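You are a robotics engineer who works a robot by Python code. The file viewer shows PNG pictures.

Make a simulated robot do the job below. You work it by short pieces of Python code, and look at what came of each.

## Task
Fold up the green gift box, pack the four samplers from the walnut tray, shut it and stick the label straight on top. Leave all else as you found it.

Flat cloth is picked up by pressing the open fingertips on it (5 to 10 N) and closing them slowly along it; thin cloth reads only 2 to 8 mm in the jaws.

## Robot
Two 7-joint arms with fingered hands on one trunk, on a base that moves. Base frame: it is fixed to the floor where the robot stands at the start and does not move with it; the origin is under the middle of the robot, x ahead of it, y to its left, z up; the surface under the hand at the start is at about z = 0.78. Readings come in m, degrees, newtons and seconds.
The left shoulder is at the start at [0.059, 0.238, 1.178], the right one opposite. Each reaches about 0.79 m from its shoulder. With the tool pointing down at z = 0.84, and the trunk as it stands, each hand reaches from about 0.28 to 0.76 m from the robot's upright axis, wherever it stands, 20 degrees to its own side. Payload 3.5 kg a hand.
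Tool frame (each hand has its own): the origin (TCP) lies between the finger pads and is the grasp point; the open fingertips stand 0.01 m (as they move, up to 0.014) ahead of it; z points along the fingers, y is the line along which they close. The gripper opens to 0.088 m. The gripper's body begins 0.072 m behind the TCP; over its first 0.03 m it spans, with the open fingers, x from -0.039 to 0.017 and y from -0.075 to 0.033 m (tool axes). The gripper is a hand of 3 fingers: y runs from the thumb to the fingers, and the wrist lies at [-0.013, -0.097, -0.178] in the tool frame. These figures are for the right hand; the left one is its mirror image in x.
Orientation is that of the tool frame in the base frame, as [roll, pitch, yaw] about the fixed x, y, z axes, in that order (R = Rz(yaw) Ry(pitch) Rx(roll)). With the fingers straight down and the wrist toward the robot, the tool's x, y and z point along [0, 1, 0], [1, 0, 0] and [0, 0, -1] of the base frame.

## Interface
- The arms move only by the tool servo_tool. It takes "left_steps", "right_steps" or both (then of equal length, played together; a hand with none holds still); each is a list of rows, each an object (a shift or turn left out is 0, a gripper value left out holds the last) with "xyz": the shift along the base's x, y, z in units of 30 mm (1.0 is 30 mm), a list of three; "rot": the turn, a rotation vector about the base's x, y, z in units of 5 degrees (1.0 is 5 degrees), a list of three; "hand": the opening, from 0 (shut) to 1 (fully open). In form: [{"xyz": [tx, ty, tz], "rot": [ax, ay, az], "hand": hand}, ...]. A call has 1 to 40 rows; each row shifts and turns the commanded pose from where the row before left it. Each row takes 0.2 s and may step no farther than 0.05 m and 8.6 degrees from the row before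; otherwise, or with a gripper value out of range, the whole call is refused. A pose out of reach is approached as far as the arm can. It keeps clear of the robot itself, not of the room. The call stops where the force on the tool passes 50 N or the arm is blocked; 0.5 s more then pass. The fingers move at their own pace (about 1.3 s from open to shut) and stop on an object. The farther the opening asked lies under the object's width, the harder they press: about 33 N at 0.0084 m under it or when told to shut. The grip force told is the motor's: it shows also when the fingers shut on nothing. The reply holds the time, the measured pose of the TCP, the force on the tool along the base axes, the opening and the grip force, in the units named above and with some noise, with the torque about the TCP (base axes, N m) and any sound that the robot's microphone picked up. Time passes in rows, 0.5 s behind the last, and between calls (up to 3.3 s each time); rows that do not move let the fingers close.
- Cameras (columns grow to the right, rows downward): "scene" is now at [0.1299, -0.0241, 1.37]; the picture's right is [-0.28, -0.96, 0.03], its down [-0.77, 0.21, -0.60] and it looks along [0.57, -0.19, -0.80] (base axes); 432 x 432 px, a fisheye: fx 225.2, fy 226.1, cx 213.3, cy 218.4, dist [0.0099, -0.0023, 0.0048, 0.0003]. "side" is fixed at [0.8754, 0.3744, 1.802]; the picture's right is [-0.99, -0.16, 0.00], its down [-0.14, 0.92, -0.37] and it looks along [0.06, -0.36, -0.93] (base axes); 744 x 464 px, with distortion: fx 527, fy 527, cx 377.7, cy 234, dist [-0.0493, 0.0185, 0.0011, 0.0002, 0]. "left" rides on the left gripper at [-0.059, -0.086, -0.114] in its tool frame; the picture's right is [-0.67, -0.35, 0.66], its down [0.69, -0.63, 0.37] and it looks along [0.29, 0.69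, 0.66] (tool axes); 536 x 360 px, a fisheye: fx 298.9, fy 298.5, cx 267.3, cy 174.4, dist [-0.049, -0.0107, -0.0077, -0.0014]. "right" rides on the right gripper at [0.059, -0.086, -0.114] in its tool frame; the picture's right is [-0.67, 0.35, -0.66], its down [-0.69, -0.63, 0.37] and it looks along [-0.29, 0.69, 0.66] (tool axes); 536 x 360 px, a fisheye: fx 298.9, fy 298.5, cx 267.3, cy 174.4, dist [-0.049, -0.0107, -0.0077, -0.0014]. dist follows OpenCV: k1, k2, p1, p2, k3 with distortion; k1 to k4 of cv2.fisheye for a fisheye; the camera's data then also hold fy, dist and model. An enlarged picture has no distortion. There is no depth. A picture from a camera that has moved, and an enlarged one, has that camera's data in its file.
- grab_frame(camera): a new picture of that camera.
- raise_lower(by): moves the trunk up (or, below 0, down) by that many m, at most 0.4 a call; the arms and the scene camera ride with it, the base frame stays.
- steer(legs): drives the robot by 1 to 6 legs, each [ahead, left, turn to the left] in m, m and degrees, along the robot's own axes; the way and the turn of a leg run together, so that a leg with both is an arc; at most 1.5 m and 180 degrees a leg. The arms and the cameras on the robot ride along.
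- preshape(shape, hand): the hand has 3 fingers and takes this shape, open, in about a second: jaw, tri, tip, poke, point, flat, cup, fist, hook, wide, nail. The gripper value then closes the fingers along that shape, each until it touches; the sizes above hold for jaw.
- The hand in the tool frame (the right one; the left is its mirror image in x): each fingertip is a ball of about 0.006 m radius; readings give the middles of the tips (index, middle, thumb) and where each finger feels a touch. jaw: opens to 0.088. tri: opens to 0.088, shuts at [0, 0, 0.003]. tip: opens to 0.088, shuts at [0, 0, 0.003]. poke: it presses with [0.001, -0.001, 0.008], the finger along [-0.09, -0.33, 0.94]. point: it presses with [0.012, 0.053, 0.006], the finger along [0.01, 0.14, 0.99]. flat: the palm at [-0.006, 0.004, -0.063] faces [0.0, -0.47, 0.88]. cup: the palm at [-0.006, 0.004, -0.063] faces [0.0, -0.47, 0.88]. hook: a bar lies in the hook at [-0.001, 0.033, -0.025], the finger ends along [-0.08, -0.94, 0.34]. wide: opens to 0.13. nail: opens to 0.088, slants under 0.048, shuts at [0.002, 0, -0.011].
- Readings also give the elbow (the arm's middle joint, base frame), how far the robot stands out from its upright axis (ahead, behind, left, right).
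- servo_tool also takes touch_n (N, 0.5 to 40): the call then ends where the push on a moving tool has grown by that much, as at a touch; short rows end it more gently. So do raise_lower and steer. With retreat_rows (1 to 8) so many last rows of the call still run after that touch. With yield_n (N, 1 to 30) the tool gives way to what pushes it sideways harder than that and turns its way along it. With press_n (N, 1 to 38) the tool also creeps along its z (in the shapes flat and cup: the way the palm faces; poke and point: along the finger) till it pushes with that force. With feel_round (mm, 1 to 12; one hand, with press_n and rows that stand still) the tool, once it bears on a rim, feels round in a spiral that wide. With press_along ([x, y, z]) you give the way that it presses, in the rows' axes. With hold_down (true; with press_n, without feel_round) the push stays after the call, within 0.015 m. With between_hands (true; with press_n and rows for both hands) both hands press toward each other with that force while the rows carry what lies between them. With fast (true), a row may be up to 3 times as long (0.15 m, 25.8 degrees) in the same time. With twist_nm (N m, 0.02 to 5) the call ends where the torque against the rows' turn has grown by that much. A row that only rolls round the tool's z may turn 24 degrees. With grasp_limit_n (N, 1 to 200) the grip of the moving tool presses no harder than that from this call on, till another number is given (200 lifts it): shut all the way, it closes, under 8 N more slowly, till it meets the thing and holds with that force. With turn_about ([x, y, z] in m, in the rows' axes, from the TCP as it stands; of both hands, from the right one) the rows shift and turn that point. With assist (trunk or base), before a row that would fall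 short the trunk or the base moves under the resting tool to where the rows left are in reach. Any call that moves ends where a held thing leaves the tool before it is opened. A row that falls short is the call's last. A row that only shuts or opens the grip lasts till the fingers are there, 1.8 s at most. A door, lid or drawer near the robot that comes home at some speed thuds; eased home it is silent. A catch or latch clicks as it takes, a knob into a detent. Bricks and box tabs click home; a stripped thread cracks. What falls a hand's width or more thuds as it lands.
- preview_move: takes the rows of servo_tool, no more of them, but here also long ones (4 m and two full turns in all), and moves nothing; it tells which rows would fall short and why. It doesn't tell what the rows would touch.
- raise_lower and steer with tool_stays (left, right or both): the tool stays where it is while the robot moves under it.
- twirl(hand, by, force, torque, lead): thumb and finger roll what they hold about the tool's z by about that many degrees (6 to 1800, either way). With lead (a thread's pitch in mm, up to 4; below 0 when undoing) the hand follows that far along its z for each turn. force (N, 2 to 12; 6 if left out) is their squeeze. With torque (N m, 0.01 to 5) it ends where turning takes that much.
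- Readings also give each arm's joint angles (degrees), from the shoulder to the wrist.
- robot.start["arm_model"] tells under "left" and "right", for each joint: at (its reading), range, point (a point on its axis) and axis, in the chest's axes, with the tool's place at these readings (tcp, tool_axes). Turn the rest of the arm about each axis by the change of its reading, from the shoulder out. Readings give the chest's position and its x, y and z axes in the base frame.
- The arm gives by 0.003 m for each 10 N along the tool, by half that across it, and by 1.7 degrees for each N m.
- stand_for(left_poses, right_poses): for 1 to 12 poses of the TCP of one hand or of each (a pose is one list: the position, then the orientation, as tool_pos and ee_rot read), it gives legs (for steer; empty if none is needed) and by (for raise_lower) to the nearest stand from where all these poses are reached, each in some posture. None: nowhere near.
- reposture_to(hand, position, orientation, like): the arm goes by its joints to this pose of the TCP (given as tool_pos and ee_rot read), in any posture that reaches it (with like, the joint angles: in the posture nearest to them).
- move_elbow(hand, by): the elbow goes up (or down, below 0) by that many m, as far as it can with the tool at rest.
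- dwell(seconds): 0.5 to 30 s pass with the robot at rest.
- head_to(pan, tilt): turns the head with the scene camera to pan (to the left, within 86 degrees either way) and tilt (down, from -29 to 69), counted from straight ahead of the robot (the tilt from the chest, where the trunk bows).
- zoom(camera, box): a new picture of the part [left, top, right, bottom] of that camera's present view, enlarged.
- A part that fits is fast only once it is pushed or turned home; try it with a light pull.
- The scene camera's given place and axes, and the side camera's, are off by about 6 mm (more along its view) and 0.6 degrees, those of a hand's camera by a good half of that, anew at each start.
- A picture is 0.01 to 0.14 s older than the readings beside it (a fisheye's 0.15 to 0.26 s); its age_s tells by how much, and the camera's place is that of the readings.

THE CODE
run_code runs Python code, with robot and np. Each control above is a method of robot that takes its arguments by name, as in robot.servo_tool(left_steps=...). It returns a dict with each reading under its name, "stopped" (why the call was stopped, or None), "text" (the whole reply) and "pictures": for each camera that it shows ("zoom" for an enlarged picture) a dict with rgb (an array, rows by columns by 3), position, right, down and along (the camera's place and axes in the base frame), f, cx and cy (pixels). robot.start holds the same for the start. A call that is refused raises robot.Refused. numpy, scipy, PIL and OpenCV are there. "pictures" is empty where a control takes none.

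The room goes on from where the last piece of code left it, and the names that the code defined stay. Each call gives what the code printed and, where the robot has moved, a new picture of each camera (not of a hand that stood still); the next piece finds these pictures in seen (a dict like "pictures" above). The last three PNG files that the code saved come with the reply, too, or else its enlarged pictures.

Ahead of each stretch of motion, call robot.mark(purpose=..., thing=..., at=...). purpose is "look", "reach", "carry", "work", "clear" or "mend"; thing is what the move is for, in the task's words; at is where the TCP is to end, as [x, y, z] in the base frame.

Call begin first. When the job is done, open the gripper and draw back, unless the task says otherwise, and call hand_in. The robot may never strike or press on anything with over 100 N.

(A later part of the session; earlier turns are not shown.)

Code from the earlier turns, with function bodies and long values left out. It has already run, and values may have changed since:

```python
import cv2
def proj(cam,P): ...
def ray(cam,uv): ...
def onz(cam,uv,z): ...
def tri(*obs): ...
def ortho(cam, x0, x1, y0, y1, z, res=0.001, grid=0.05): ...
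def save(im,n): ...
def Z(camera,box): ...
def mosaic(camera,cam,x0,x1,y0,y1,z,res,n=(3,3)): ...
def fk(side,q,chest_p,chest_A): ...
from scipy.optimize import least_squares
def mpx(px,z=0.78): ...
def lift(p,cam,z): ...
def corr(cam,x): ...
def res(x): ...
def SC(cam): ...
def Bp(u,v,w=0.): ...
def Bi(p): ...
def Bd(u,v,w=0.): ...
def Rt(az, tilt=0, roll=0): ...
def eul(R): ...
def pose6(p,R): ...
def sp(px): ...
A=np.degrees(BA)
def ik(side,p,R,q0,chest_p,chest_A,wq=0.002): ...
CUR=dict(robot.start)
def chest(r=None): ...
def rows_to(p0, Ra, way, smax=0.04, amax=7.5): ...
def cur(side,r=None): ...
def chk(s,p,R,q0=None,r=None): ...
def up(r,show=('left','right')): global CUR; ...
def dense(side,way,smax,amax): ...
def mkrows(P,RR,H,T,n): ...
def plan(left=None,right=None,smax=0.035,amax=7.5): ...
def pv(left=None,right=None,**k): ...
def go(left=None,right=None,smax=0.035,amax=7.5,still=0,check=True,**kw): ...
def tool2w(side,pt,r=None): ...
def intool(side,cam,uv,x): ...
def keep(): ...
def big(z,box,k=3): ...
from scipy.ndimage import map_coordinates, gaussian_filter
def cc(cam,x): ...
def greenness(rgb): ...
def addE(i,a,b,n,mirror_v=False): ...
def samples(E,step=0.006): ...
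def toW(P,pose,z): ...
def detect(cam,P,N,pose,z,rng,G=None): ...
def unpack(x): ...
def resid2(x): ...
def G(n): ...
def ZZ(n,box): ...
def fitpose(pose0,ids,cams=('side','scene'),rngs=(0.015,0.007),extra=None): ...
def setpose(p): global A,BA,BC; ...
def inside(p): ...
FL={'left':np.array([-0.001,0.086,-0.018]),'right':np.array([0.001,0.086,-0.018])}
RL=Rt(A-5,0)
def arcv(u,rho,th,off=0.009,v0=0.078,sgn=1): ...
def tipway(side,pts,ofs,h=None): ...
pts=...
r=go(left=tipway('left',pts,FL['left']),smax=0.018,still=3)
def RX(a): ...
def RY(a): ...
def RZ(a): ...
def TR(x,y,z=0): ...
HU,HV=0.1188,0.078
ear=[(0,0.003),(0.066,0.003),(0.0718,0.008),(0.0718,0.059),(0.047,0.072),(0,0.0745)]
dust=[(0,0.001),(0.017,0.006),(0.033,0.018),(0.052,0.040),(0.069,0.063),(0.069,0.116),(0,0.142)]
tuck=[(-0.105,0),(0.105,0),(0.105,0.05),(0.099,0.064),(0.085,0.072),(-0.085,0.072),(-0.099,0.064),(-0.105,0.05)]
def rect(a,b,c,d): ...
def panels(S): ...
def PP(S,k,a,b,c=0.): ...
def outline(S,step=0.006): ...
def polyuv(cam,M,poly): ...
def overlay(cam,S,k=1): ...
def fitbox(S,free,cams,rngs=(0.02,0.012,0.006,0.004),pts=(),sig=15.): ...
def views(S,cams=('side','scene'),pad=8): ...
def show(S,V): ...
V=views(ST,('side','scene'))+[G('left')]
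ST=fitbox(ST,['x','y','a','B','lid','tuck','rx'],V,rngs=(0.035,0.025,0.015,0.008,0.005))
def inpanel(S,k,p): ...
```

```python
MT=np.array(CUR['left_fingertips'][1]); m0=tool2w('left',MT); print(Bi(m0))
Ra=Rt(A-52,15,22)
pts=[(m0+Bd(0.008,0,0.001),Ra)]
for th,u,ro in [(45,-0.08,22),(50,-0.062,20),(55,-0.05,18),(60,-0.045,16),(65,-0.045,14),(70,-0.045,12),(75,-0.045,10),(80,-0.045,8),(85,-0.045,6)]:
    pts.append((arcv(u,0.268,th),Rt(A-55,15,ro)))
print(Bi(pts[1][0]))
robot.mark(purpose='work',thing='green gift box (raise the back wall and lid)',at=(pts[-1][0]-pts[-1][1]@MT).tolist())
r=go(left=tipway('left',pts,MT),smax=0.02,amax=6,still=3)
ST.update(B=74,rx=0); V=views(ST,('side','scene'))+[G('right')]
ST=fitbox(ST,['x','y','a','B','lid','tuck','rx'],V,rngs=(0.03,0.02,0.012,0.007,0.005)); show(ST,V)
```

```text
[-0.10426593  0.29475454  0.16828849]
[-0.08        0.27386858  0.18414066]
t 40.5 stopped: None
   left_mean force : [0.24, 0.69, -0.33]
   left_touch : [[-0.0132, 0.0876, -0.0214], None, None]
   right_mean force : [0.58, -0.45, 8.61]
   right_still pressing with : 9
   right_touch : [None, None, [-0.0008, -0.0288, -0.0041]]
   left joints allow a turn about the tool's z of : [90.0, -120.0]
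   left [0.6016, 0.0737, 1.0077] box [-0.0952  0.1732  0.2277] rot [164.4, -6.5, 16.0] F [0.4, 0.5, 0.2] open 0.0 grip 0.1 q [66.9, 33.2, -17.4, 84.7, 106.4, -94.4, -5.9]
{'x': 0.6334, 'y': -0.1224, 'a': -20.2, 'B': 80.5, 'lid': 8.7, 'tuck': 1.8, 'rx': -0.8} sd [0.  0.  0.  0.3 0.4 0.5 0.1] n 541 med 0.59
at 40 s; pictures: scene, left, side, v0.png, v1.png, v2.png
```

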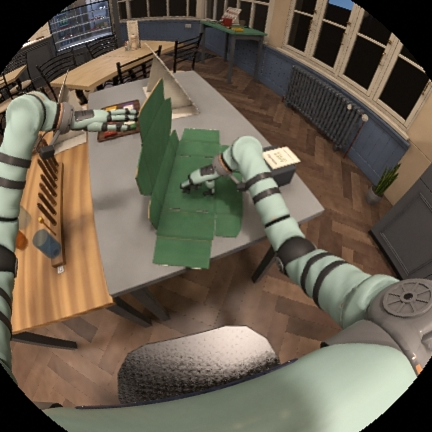

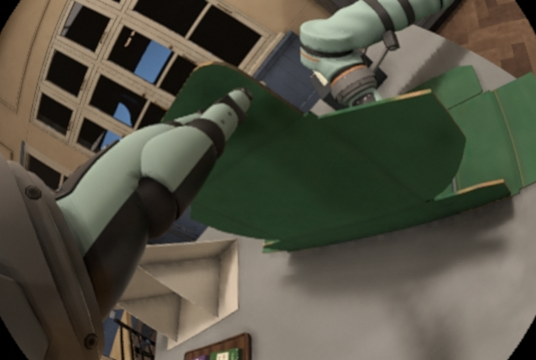

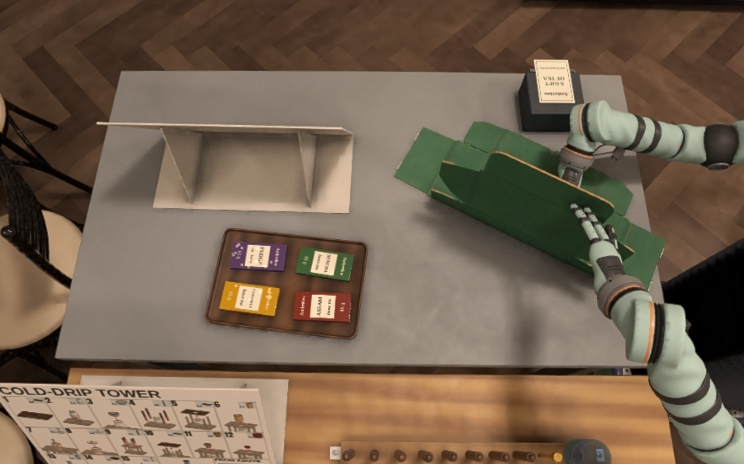

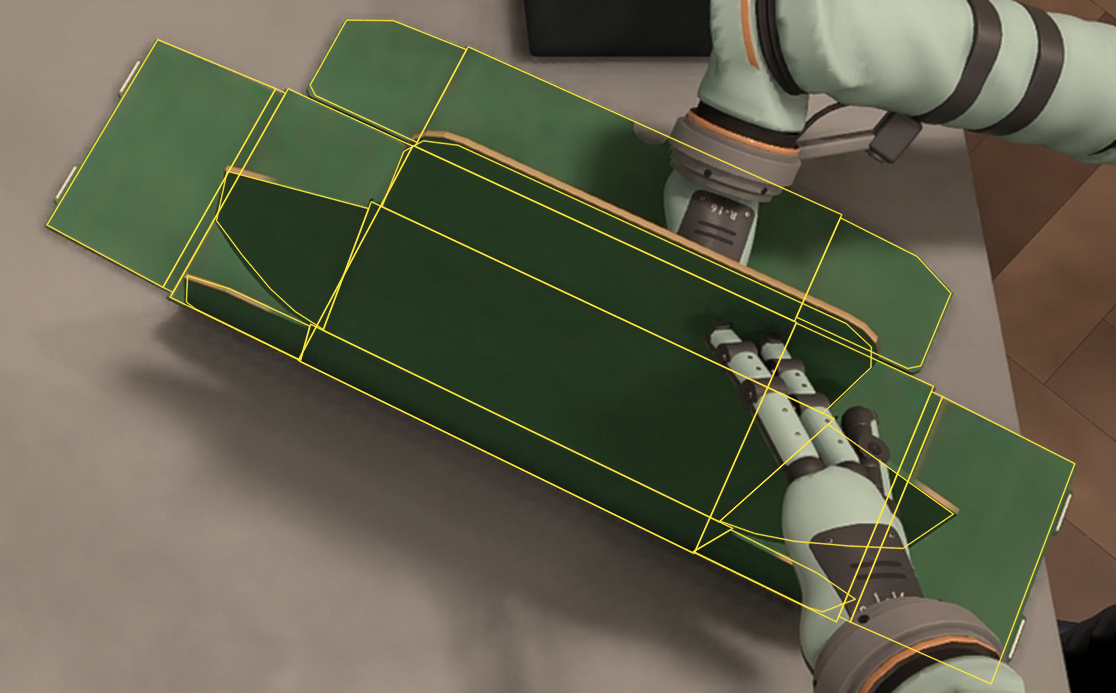

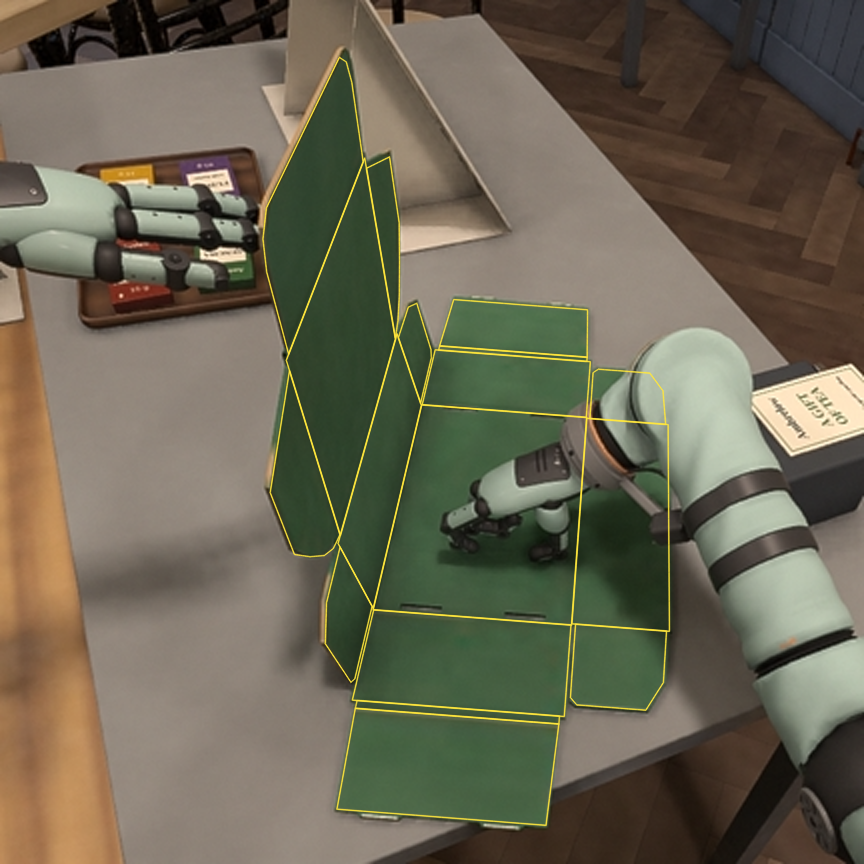

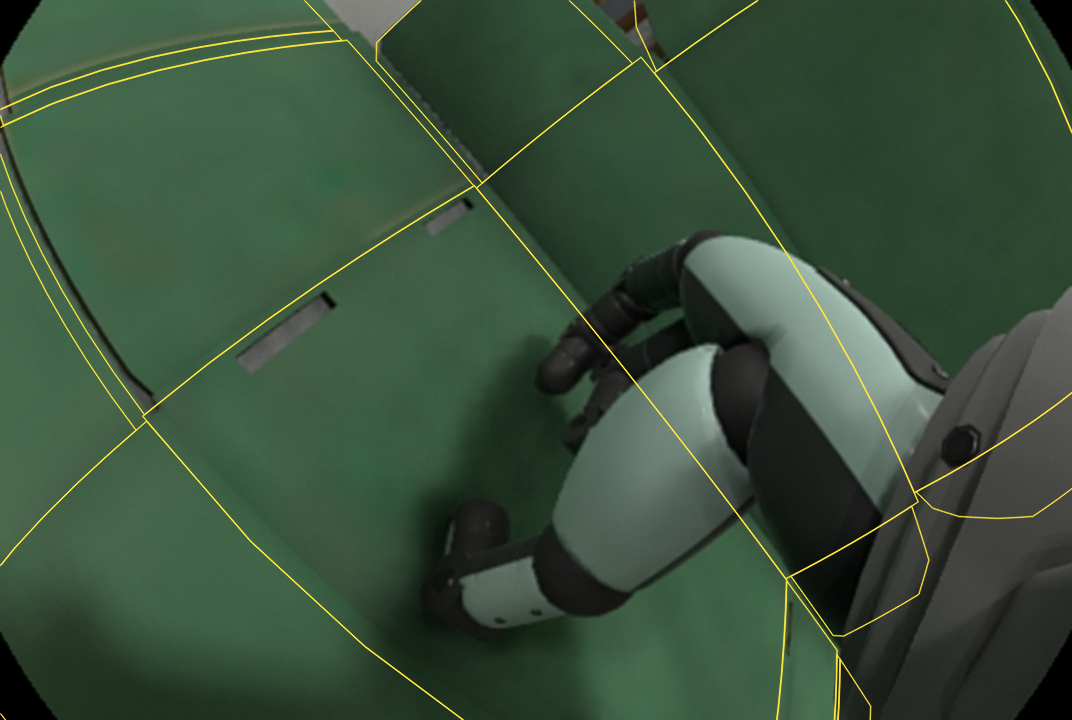

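```python
setpose([ST['x'],ST['y'],np.radians(ST['a'])])
pts=[(arcv(-0.05,0.262,th),Rt(A-55,15,5)) for th in (90,95,100,105,110,113)]
robot.mark(purpose='work',thing='green gift box (crease the back wall)',at=(pts[-1][0]-pts[-1][1]@MT).tolist())
r=go(left=tipway('left',pts,MT),smax=0.025,still=3)
ST.update(B=107,rx=0); V=views(ST,('side','scene'))
ST=fitbox(ST,['x','y','a','B','lid','tuck'],V,rngs=(0.025,0.012,0.007,0.005))
pts=[(arcv(u,0.262,th),Rt(A-55,15,5)) for th,u in ((105,-0.05),(97,-0.05),(89,-0.055),(80,-0.07))]
r=go(left=tipway('left',pts,MT),smax=0.03,still=3)
ST.update(B=88); V=views(ST,('side','scene'))
ST=fitbox(ST,['x','y','a','B','lid','tuck'],V,rngs=(0.04,0.025,0.012,0.007,0.005)); show(ST,V)
```

```text
t 43.4 stopped: None
   left_mean force : [0.05, 0.71, 0.27]
   left_touch : [[-0.0139, 0.0883, -0.021], None, None]
   right_mean force : [-0.18, 0.56, 8.06]
   right_still pressing with : 9
   right_touch : [None, None, [-0.0022, -0.0284, -0.005]]
   left joints allow a turn about the tool's z of : [100.0, -110.0]
   left [0.5545, -0.042, 0.983] box [-0.1019  0.0482  0.203 ] rot [165.3, -4.9, 14.7] F [-0.1, 0.7, 0.4] open 0.0 grip 0.1 q [68.2, 22.4, -26.4, 90.0, 93.6, -88.9, 5.2]
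{'x': 0.6334, 'y': -0.1225, 'a': -20.2, 'B': 105.7, 'lid': 11.0, 'tuck': 2.0} sd [0.  0.  0.  0.1 0.2 0.6] n 637 med 0.54
t 45.7 stopped: None
   left_mean force : [0.15, 0.62, -0.29]
   left_touch : [[-0.0142, 0.0877, -0.0199], None, None]
   right_mean force : [3.05, 0.15, 8.39]
   right_still pressing with : 9
   right_touch : [None, None, [-0.0015, -0.03, -0.0061]]
   left joints allow a turn about the tool's z of : [70.0, -120.0]
   left [0.5893, 0.1023, 0.997] box [-0.1191  0.1956  0.217 ] rot [165.3, -4.9, 14.7] F [0.3, 0.8, 1.2] open 0.0807 grip 0.1 q [64.0, 36.8, -16.2, 86.3, 111.9, -96.7, -6.9]
{'x': 0.6326, 'y': -0.1222, 'a': -20.2, 'B': 78.9, 'lid': 13.1, 'tuck': 47.0} sd [ 0.   0.   0.   0.3  0.8 10.8] n 478 med 0.94
at 46 s; pictures: scene, left, side, v0.png, v1.png
```

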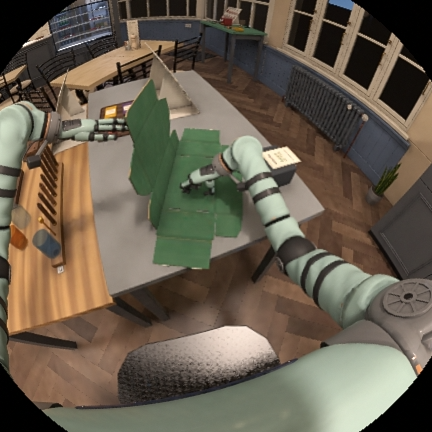

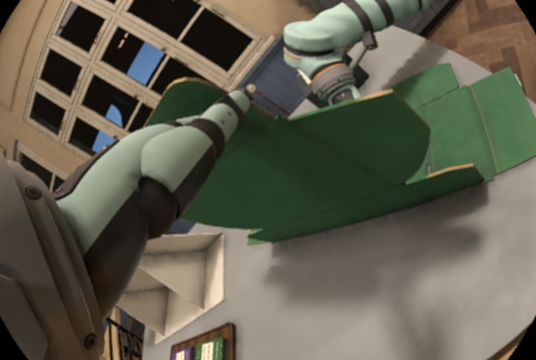

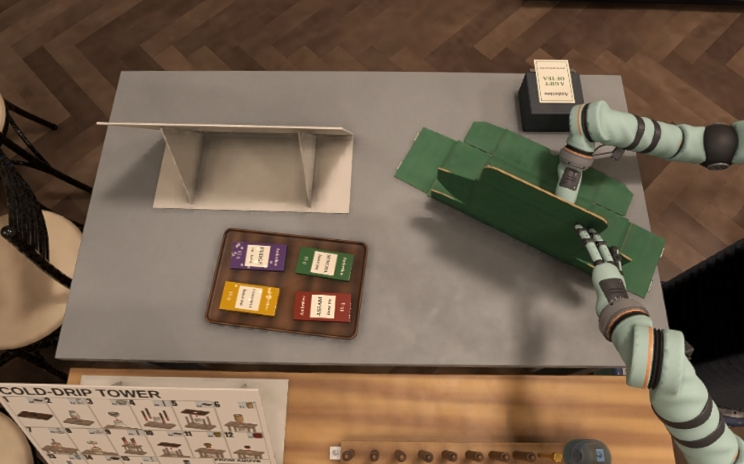

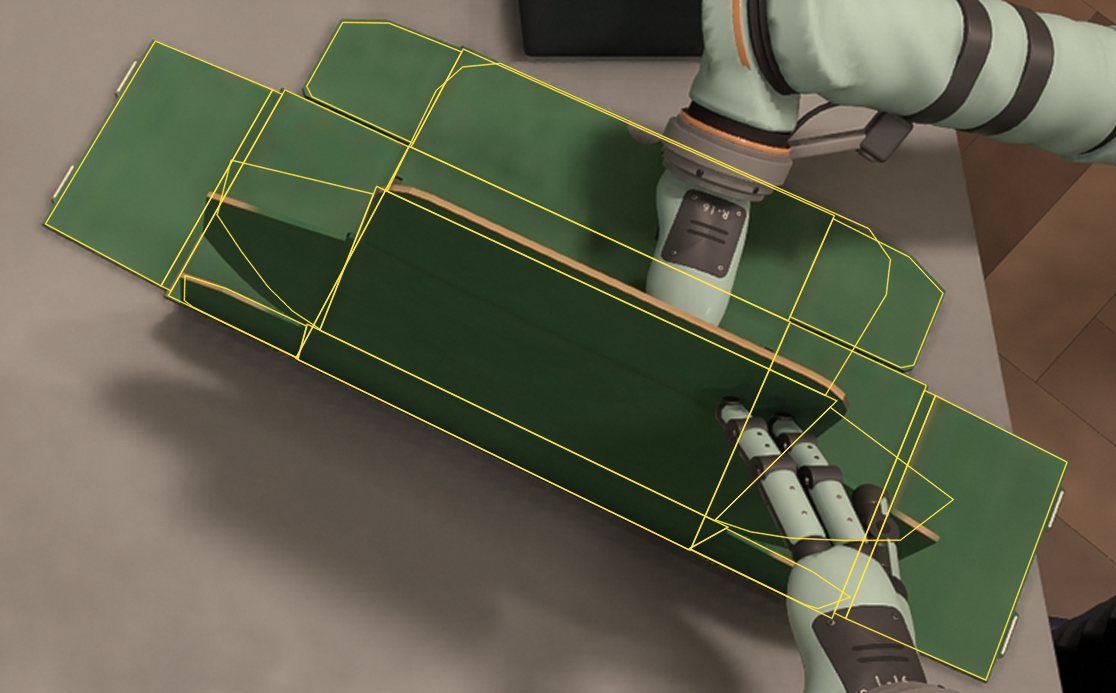

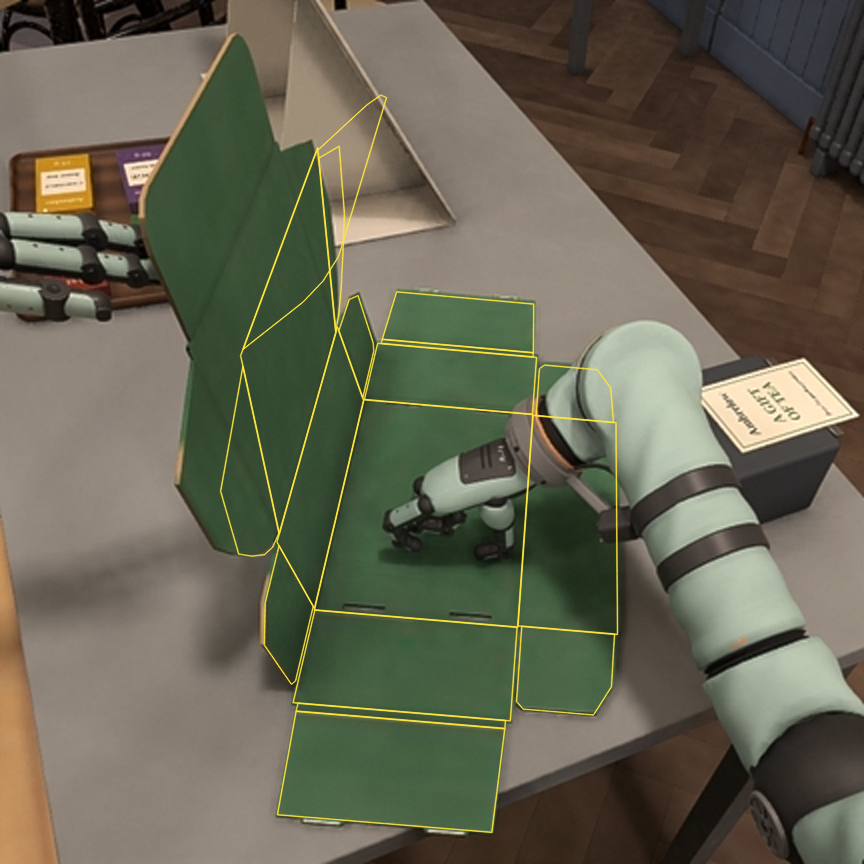

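```python
ST.update(B=79,lid=2,tuck=1); V=views(ST,('side','scene'))+[G('left')]
ST=fitbox(ST,['x','y','a','B','lid','tuck'],V,rngs=(0.012,0.007,0.005)); show(ST,V[:2])
for t in CUR['left_fingertips']: print(inpanel(ST,'tuck',tool2w('left',t)).round(4))
```

```text
{'x': 0.633, 'y': -0.1225, 'a': -20.2, 'B': 78.8, 'lid': 2.6, 'tuck': -0.2} sd [0.  0.  0.  0.2 0.4 0.4] n 799 med 0.66
[-0.0881  0.0344 -0.0075]
[-0.0669  0.0328 -0.0115]
[-0.1291  0.0426 -0.0223]
at 46 s; pictures: v0.png, v1.png
```

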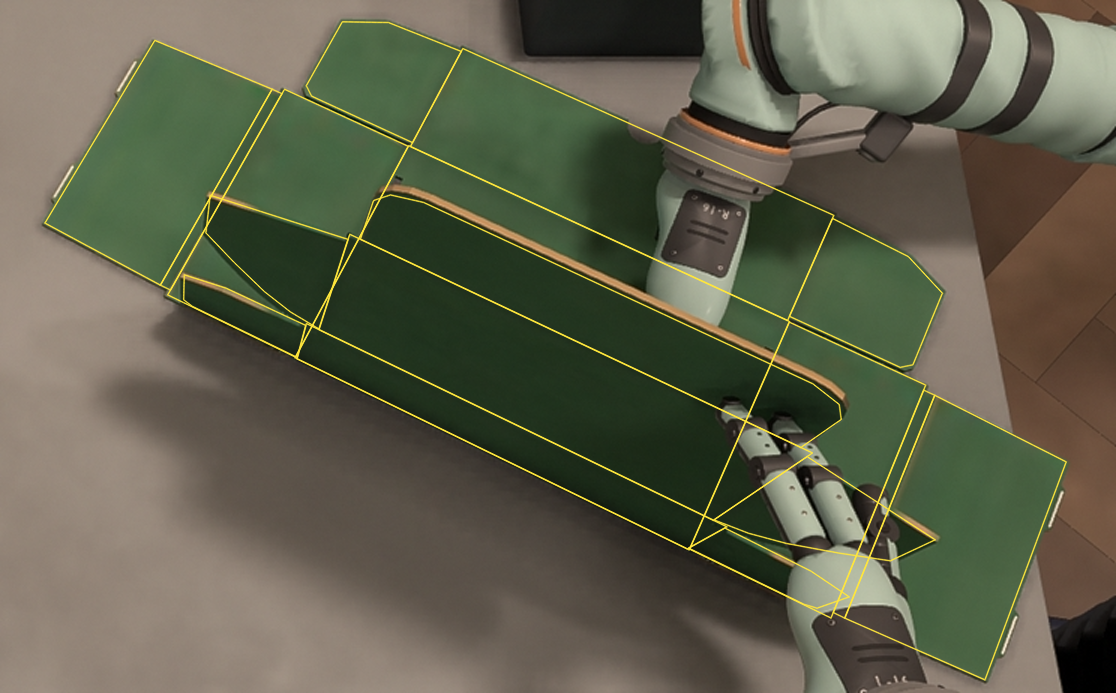

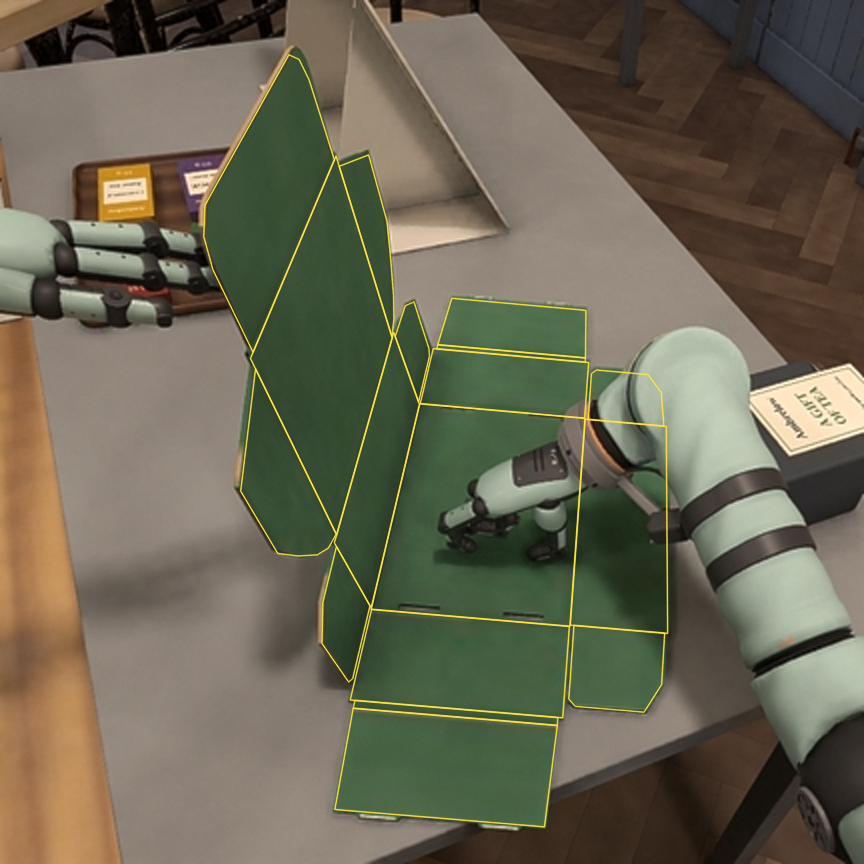

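```python
pts=[(arcv(-0.05,0.262,th),Rt(A-55,15-max(th-110,0)*0.8,5)) for th in (88,96,104,112,118,123,128)]
robot.mark(purpose='work',thing='green gift box (crease the back wall)',at=(pts[-1][0]-pts[-1][1]@MT).tolist())
r=go(left=tipway('left',pts,MT),smax=0.03,still=4)
ST.update(B=120,lid=11,tuck=2); V=views(ST,('side','scene'))
ST=fitbox(ST,['x','y','a','B','lid','tuck'],V,rngs=(0.02,0.012,0.007,0.005)); save(overlay(V[1],ST,2),'a.png')
pts=[(arcv(u,0.262,th),Rt(A-55,15-max(th-110,0)*0.8,5)) for th,u in ((120,-0.05),(112,-0.05),(104,-0.05),(96,-0.055),(88,-0.065),(80,-0.08))]
r=go(left=tipway('left',pts,MT),smax=0.03,still=3)
ST.update(B=86,lid=2,tuck=0); V=views(ST,('side','scene'))+[G('left')]
ST=fitbox(ST,['x','y','a','B','lid'],V,rngs=(0.025,0.012,0.007,0.005)); show(ST,V[:2])
```

```text
t 48.2 stopped: None
   left_mean force : [0.05, 0.37, -0.12]
   left_touch : [[-0.0128, 0.0874, -0.02], None, None]
   right_mean force : [3.5, 0.17, 8.75]
   right_still pressing with : 9
   right_touch : [None, None, [-0.001, -0.0298, -0.0063]]
   left joints allow a turn about the tool's z of : [70.0, -100.0]
   left [0.5304, -0.0926, 0.9745] box [-0.107  -0.0076  0.1945] rot [179.1, -5.2, 15.1] F [0.3, 0.2, 0.0] open 0.0807 grip 0.1 q [78.8, 16.7, -37.2, 84.4, 92.1, -97.6, 20.1]
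{'x': 0.6318, 'y': -0.1222, 'a': -20.1, 'B': 124.7, 'lid': 3.9, 'tuck': 7.5} sd [0.  0.  0.  0.7 1.3 1.1] n 519 med 0.79
t 50.9 stopped: None
   left_mean force : [-0.28, 0.36, -0.03]
   left_touch : [[-0.013, 0.087, -0.0198], None, None]
   right_mean force : [3.15, 0.24, 9.36]
   right_still pressing with : 9
   right_touch : [None, None, [-0.0004, -0.0292, -0.0061]]
   left joints allow a turn about the tool's z of : [70.0, -120.0]
   left [0.5803, 0.1064, 0.997] box [-0.129   0.1964  0.217 ] rot [165.1, -4.8, 14.4] F [0.1, 0.6, -0.7] open 0.0807 grip 0.1 q [62.5, 37.5, -15.4, 89.2, 112.5, -97.3, -5.5]
{'x': 0.6321, 'y': -0.1226, 'a': -20.1, 'B': 79.8, 'lid': 1.3} sd [0.  0.  0.  0.2 0.2] n 803 med 0.66
at 51 s; pictures: scene, left, side, a.png, v0.png, v1.png
```

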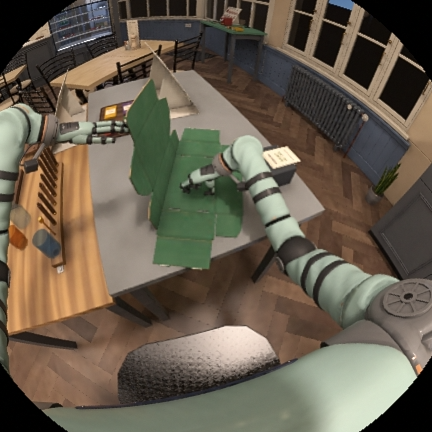

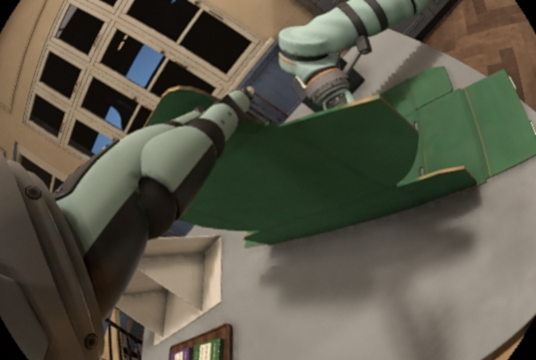

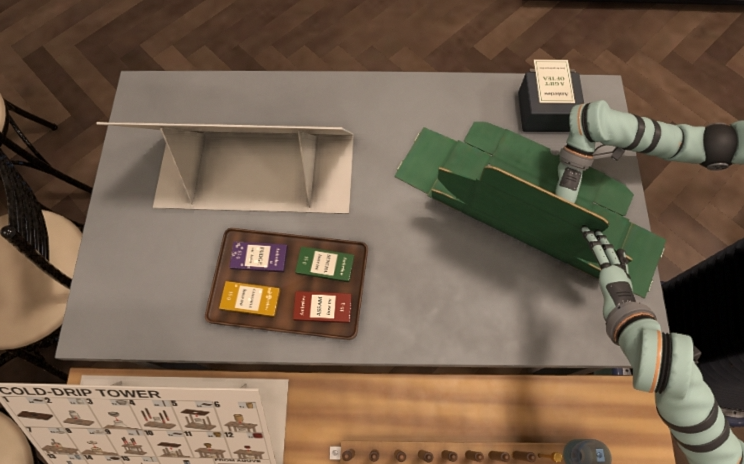

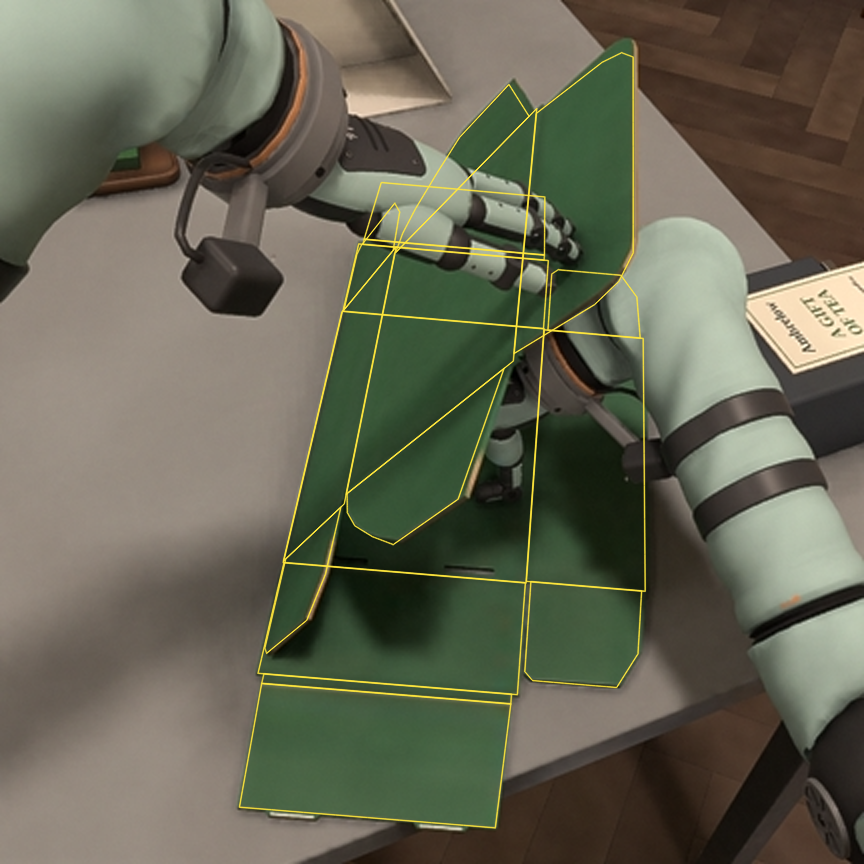

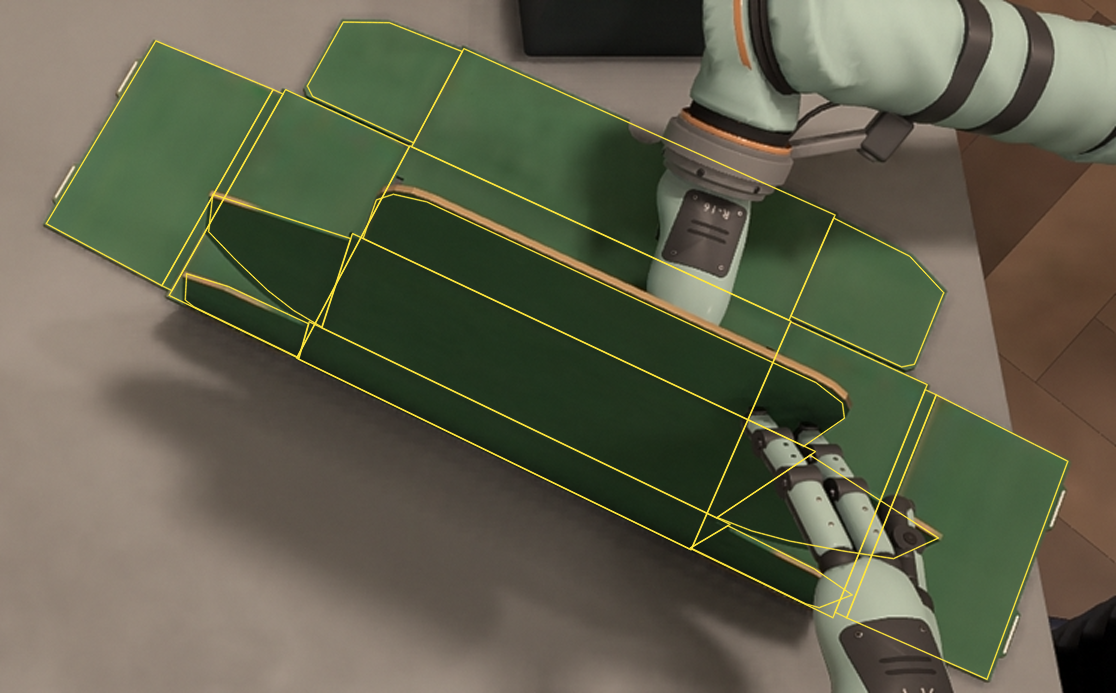

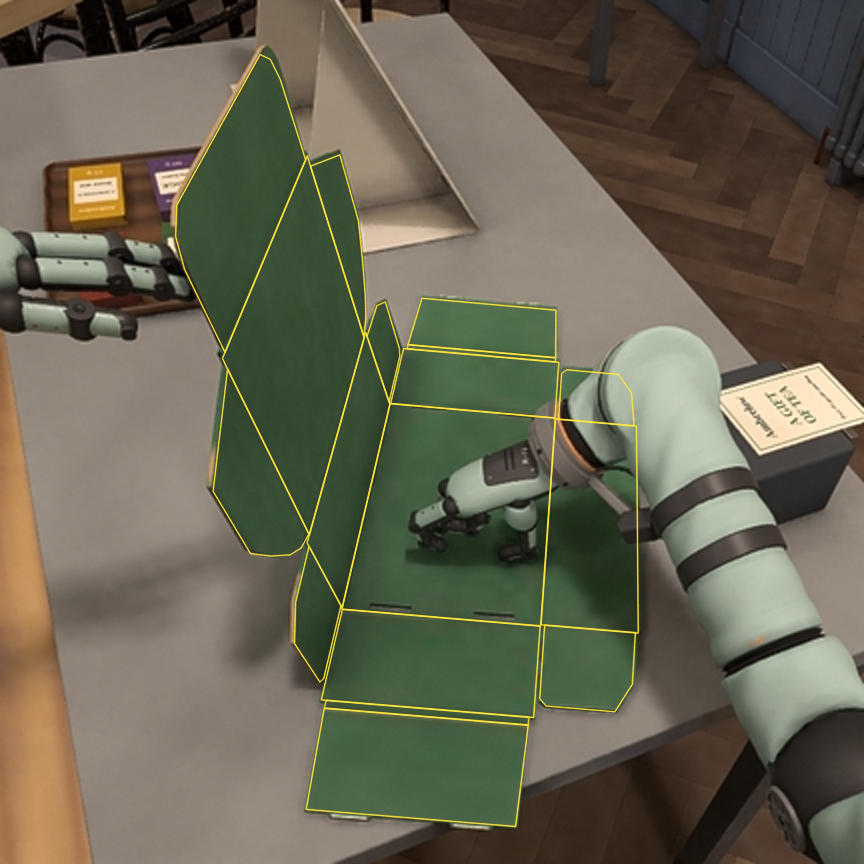

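```python
pts=[(arcv(u,0.262,th),Rt(A-55,15,5)) for th,u in ((72,-0.08),(64,-0.08),(56,-0.08))]
robot.mark(purpose='clear',thing='green gift box (back wall and lid)',at=(pts[-1][0]-pts[-1][1]@MT).tolist())
r=go(left=tipway('left',pts,MT),smax=0.025,still=3)
ST.update(B=68,lid=0,tuck=0); V=views(ST,('side','scene'))+[G('left')]
ST=fitbox(ST,['x','y','a','B','lid'],V,rngs=(0.04,0.025,0.012,0.007,0.005)); show(ST,V[:2])
```

```text
t 53.2 stopped: None
   left_mean force : [0.39, 0.31, -0.16]
   right_mean force : [3.03, 0.63, 8.83]
   right_still pressing with : 9
   right_touch : [None, None, [0.0005, -0.0292, -0.006]]
   left joints allow a turn about the tool's z of : [80.0, -140.0]
   left [0.6103, 0.1995, 0.9551] box [-0.133   0.2941  0.1751] rot [164.8, -5.3, 14.9] F [1.0, -0.2, -0.4] open 0.0807 grip 0.1 q [58.0, 41.4, -9.8, 76.3, 118.3, -100.2, -22.4]
{'x': 0.6311, 'y': -0.1233, 'a': -20.1, 'B': 55.9, 'lid': 1.0} sd [0.  0.  0.  0.2 0.2] n 737 med 0.83
at 53 s; pictures: scene, left, side, v0.png, v1.png
```

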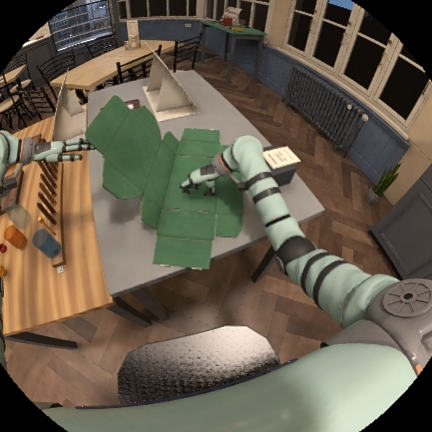

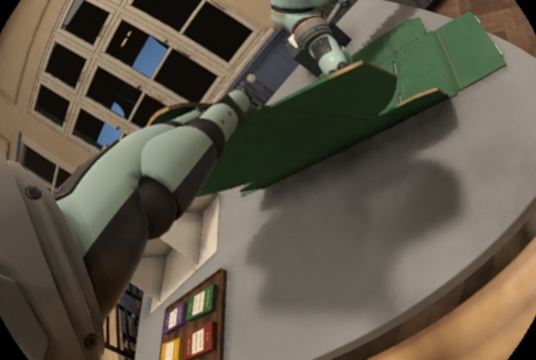

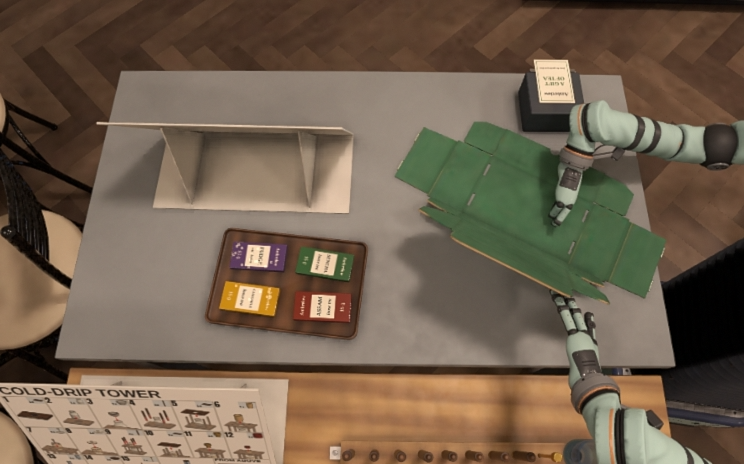

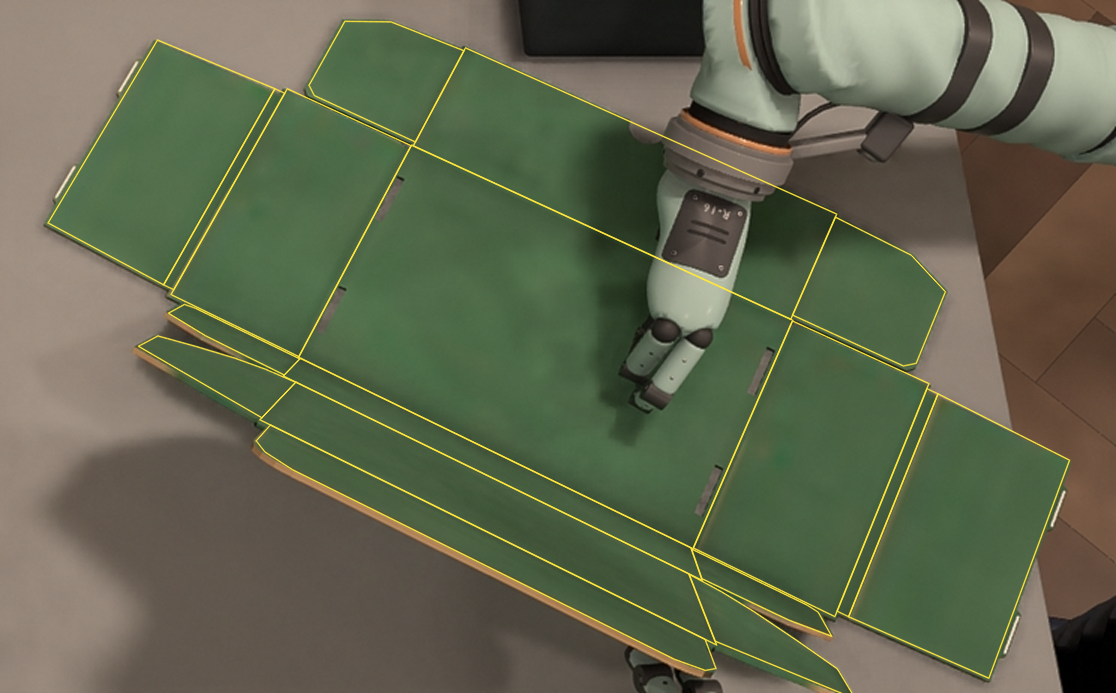

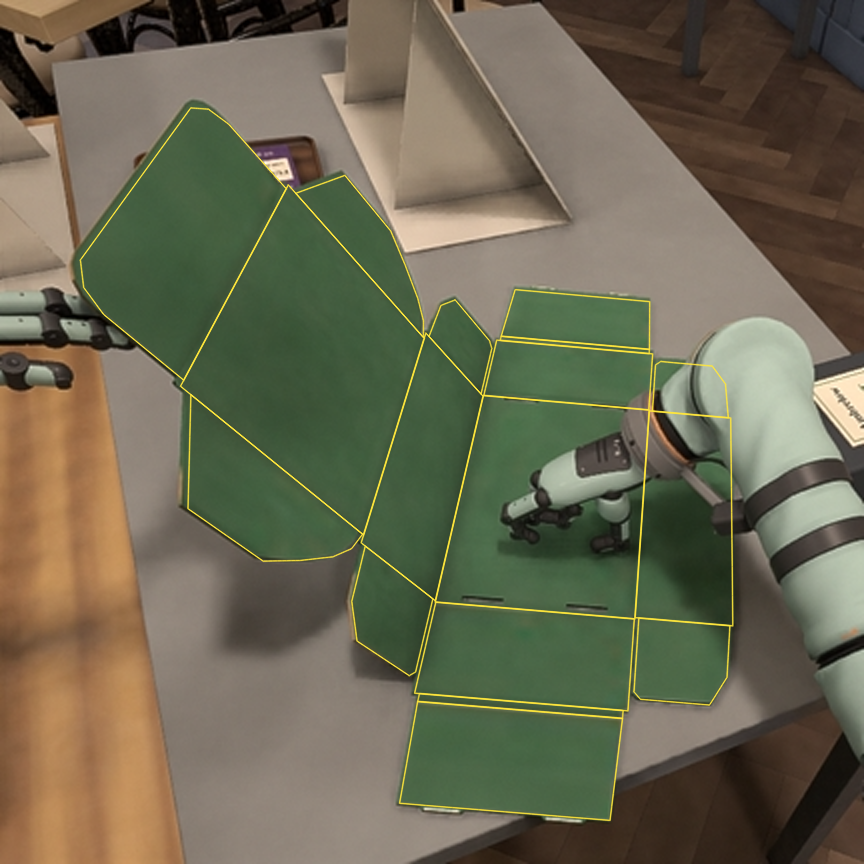

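```python
pR,Rr=cur('right'); tgt=np.array([0.59,-0.49,0.96]); Rk=Rt(35,22)
robot.mark(purpose='look',thing='instruction card for the gift box',at=tgt.tolist())
r=go(right=[(pR+[-0.005,-0.02,0.05],None,None),([0.56,-0.28,0.91],Rt(55,15),None),(tgt,Rk,None)])
g=G('right')
CB0=np.array([1.031,-0.239,0.781]); CT0=np.array([1.012,-0.100,1.030]); CU=np.array([0.4222,0.0557,0])
print(proj(g,[CB0,CT0,CT0+CU,CB0+CU]))
def card(nu=2,nv=2,W=1500,H=1000):
    a,b=np.meshgrid(np.linspace(-0.03,1.03,W),np.linspace(1.03,-0.03,H)); P=CB0+a.reshape(-1,1)*CU+b.reshape(-1,1)*(CT0-CB0)
    out=np.zeros((H,W,3),np.uint8); g=G('right')
    for i in range(nu):
        for j in range(nv):
            m=np.zeros((H,W),bool); m[j*H//nv:(j+1)*H//nv,i*W//nu:(i+1)*W//nu]=True
            uv=proj(g,P[m.ravel()][::37]); lo=np.clip(uv.min(0)-2,0,[536,360]); hi=np.clip(uv.max(0)+2,0,[536,360])
            zz=ZZ('right',[*lo,*hi]); q=proj(zz,P).astype(np.float32)
            im=cv2.remap(zz['rgb'],q[:,0].reshape(H,W),q[:,1].reshape(H,W),cv2.INTER_CUBIC); out[m]=im[m]
    return out
save(card(2,3),'card.png')
```

```text
t 56.9 stopped: None
   right joints allow a turn about the tool's z of : [190.0, -40.0]
   right [0.5884, -0.4889, 0.9554] box [ 0.0843 -0.3594  0.1754] rot [157.5, -0.6, 124.8] F [0.1, -0.8, -0.4] open 0.04 grip 0.0 q [44.4, 45.3, 35.1, 67.7, 103.7, -109.5, -17.3]
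[[236.0214531  144.86614961]
 [281.31994001  30.3939788 ]
 [320.38460334  72.72046619]
 [291.18784264 145.17849641]]
at 57 s; pictures: scene, right, side, card.png
```

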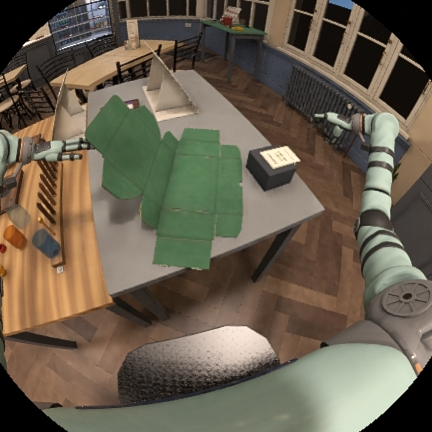

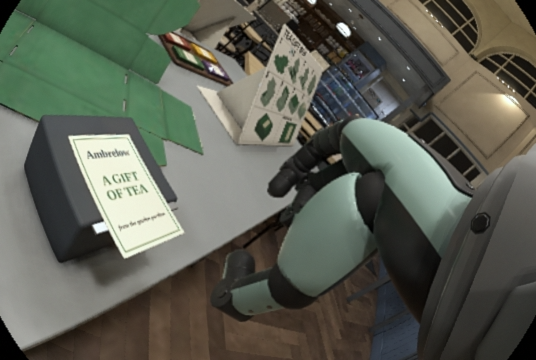

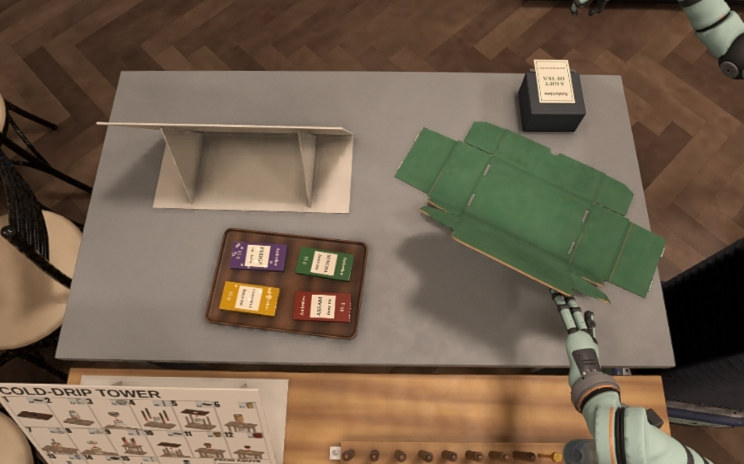

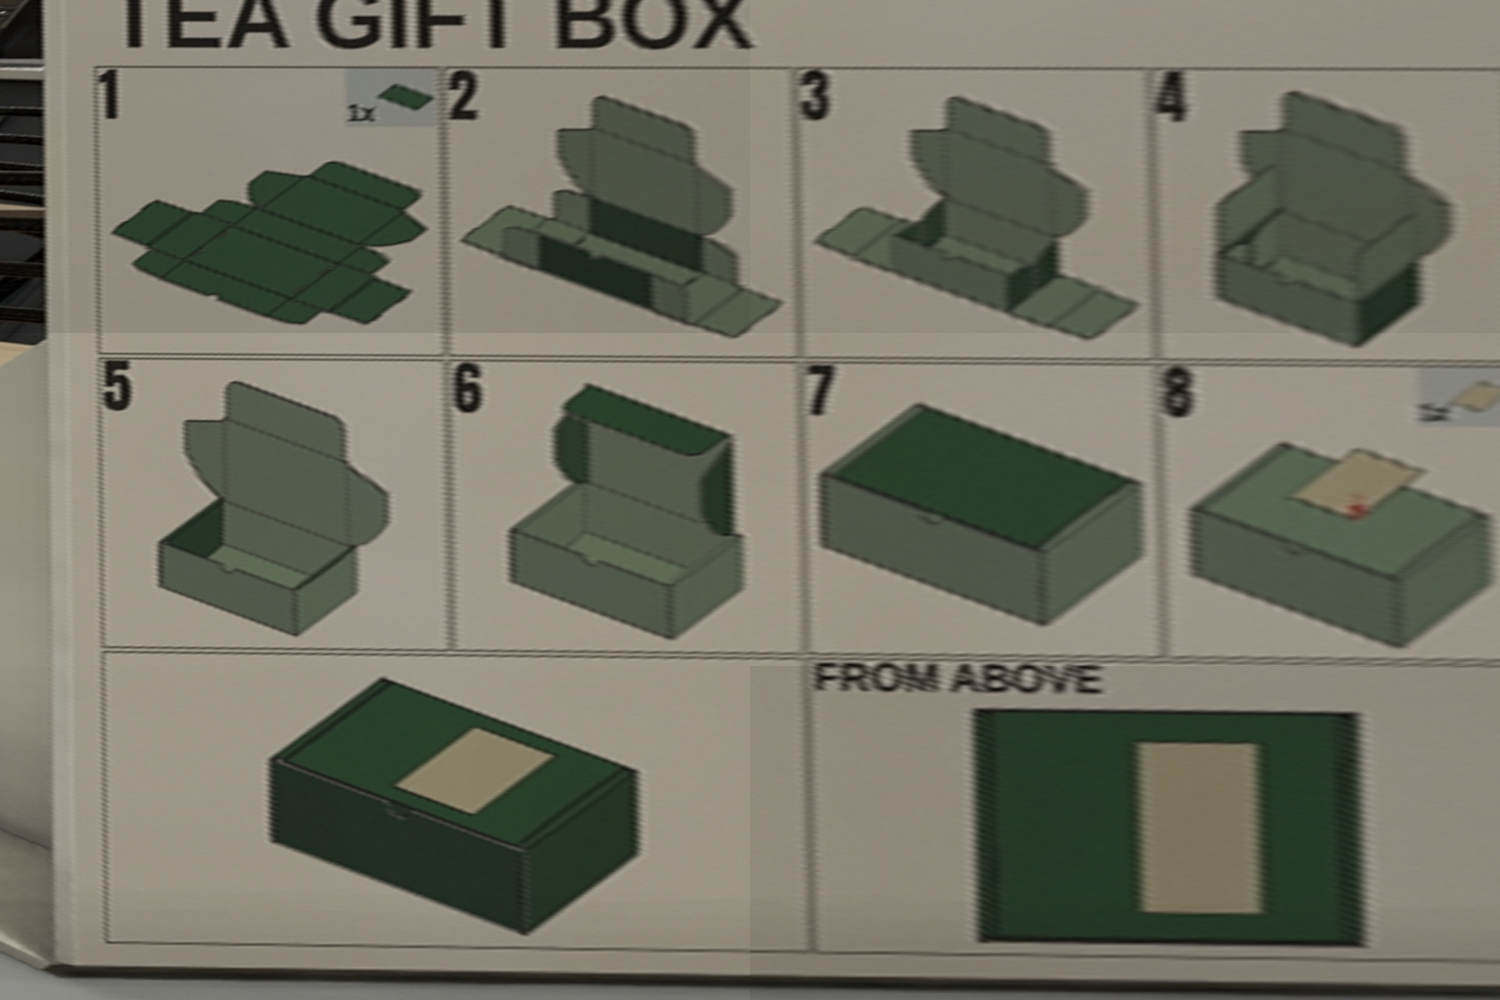

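```python
keepR=[G('right'),ZZ('right',[10,100,200,270])]; keepS=ZZ('side',[490,40,610,150]); keepC=ZZ('scene',[240,135,310,200])
setpose([ST['x'],ST['y'],np.radians(ST['a'])])
TH=np.array([0.0017,-0.0256,-0.0124])
RRh=Rt(A+70,10); hR=Bp(-0.243,-0.035,0.008)-RRh@TH; print(inside(Bp(-0.243,-0.035))); chk('right',hR,RRh)
robot.mark(purpose='reach',thing='green gift box (hold the near side wall)',at=hR.tolist())
r=go(right=[([0.46,-0.27,0.905],Rt(45,16),None),(hR+[0,-0.01,0.035],RRh,None),(hR+[0,0,0.004],RRh,None,2)])
r=up(robot.servo_tool(right_steps=[{}]*5,press_n=8,press_along=[0,0,-1],hold_down=True),['right'])
def lidpath(ths): 
    return [(arcv(np.interp(th,[56,90],[-0.08,-0.05]),np.interp(th,[60,115],[0.262,0.16]),th),Rt(A-55,np.interp(th,[100,160],[15,-10]),5)) for th in ths]
pts=lidpath([63,70,78,86,94,102,110,118,126,134,142,150,156,160])
print(pv(left=tipway('left',pts,MT),smax=0.03))
```

```text
0.025220325194197715
right [ 0.41  -0.053  0.78 ] [ 12.   4. -16. 124.  54. -96.   6.] err 0.0 0.0 elbow [ 0.1  -0.25  0.81] wrist [ 0.34 -0.16  0.94]
t 60.9 stopped: None
   right joints allow a turn about the tool's z of : [40.0, -270.0]
   right [0.4088, -0.0513, 0.7852] box [-0.2335 -0.0089  0.0052] rot [170.0, 0.2, 140.1] F [0.2, 0.5, 0.5] open 0.04 grip 0.0 q [15.0, 13.9, -21.4, 125.6, 55.5, -92.0, 14.3]
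t 62.2 stopped: None
   left_mean force : [0.07, 0.37, 0.01]
   right_mean force : [-1.12, -0.45, 6.39]
   right_still pressing with : 8
   right_touch : [None, None, [-0.0028, -0.0292, -0.0058]]
   right joints allow a turn about the tool's z of : [40.0, -270.0]
   right [0.4085, -0.0532, 0.7828] box [-0.2332 -0.0108  0.0028] rot [170.2, 0.1, 140.0] F [-0.5, -0.4, 8.5] open 0.0394 grip 0.0 q [14.9, 14.0, -21.6, 125.1, 55.1, -91.5, 14.0]
every row is in reach
left fingertips at the last pose, as now bent (base frame): [[0.54, -0.168, 0.845], [0.561, -0.17, 0.841], [0.508, -0.146, 0.868]]
True
at 62 s; pictures: scene, right, side, 243_zoom.png, 244_zoom.png, 245_zoom.png
```

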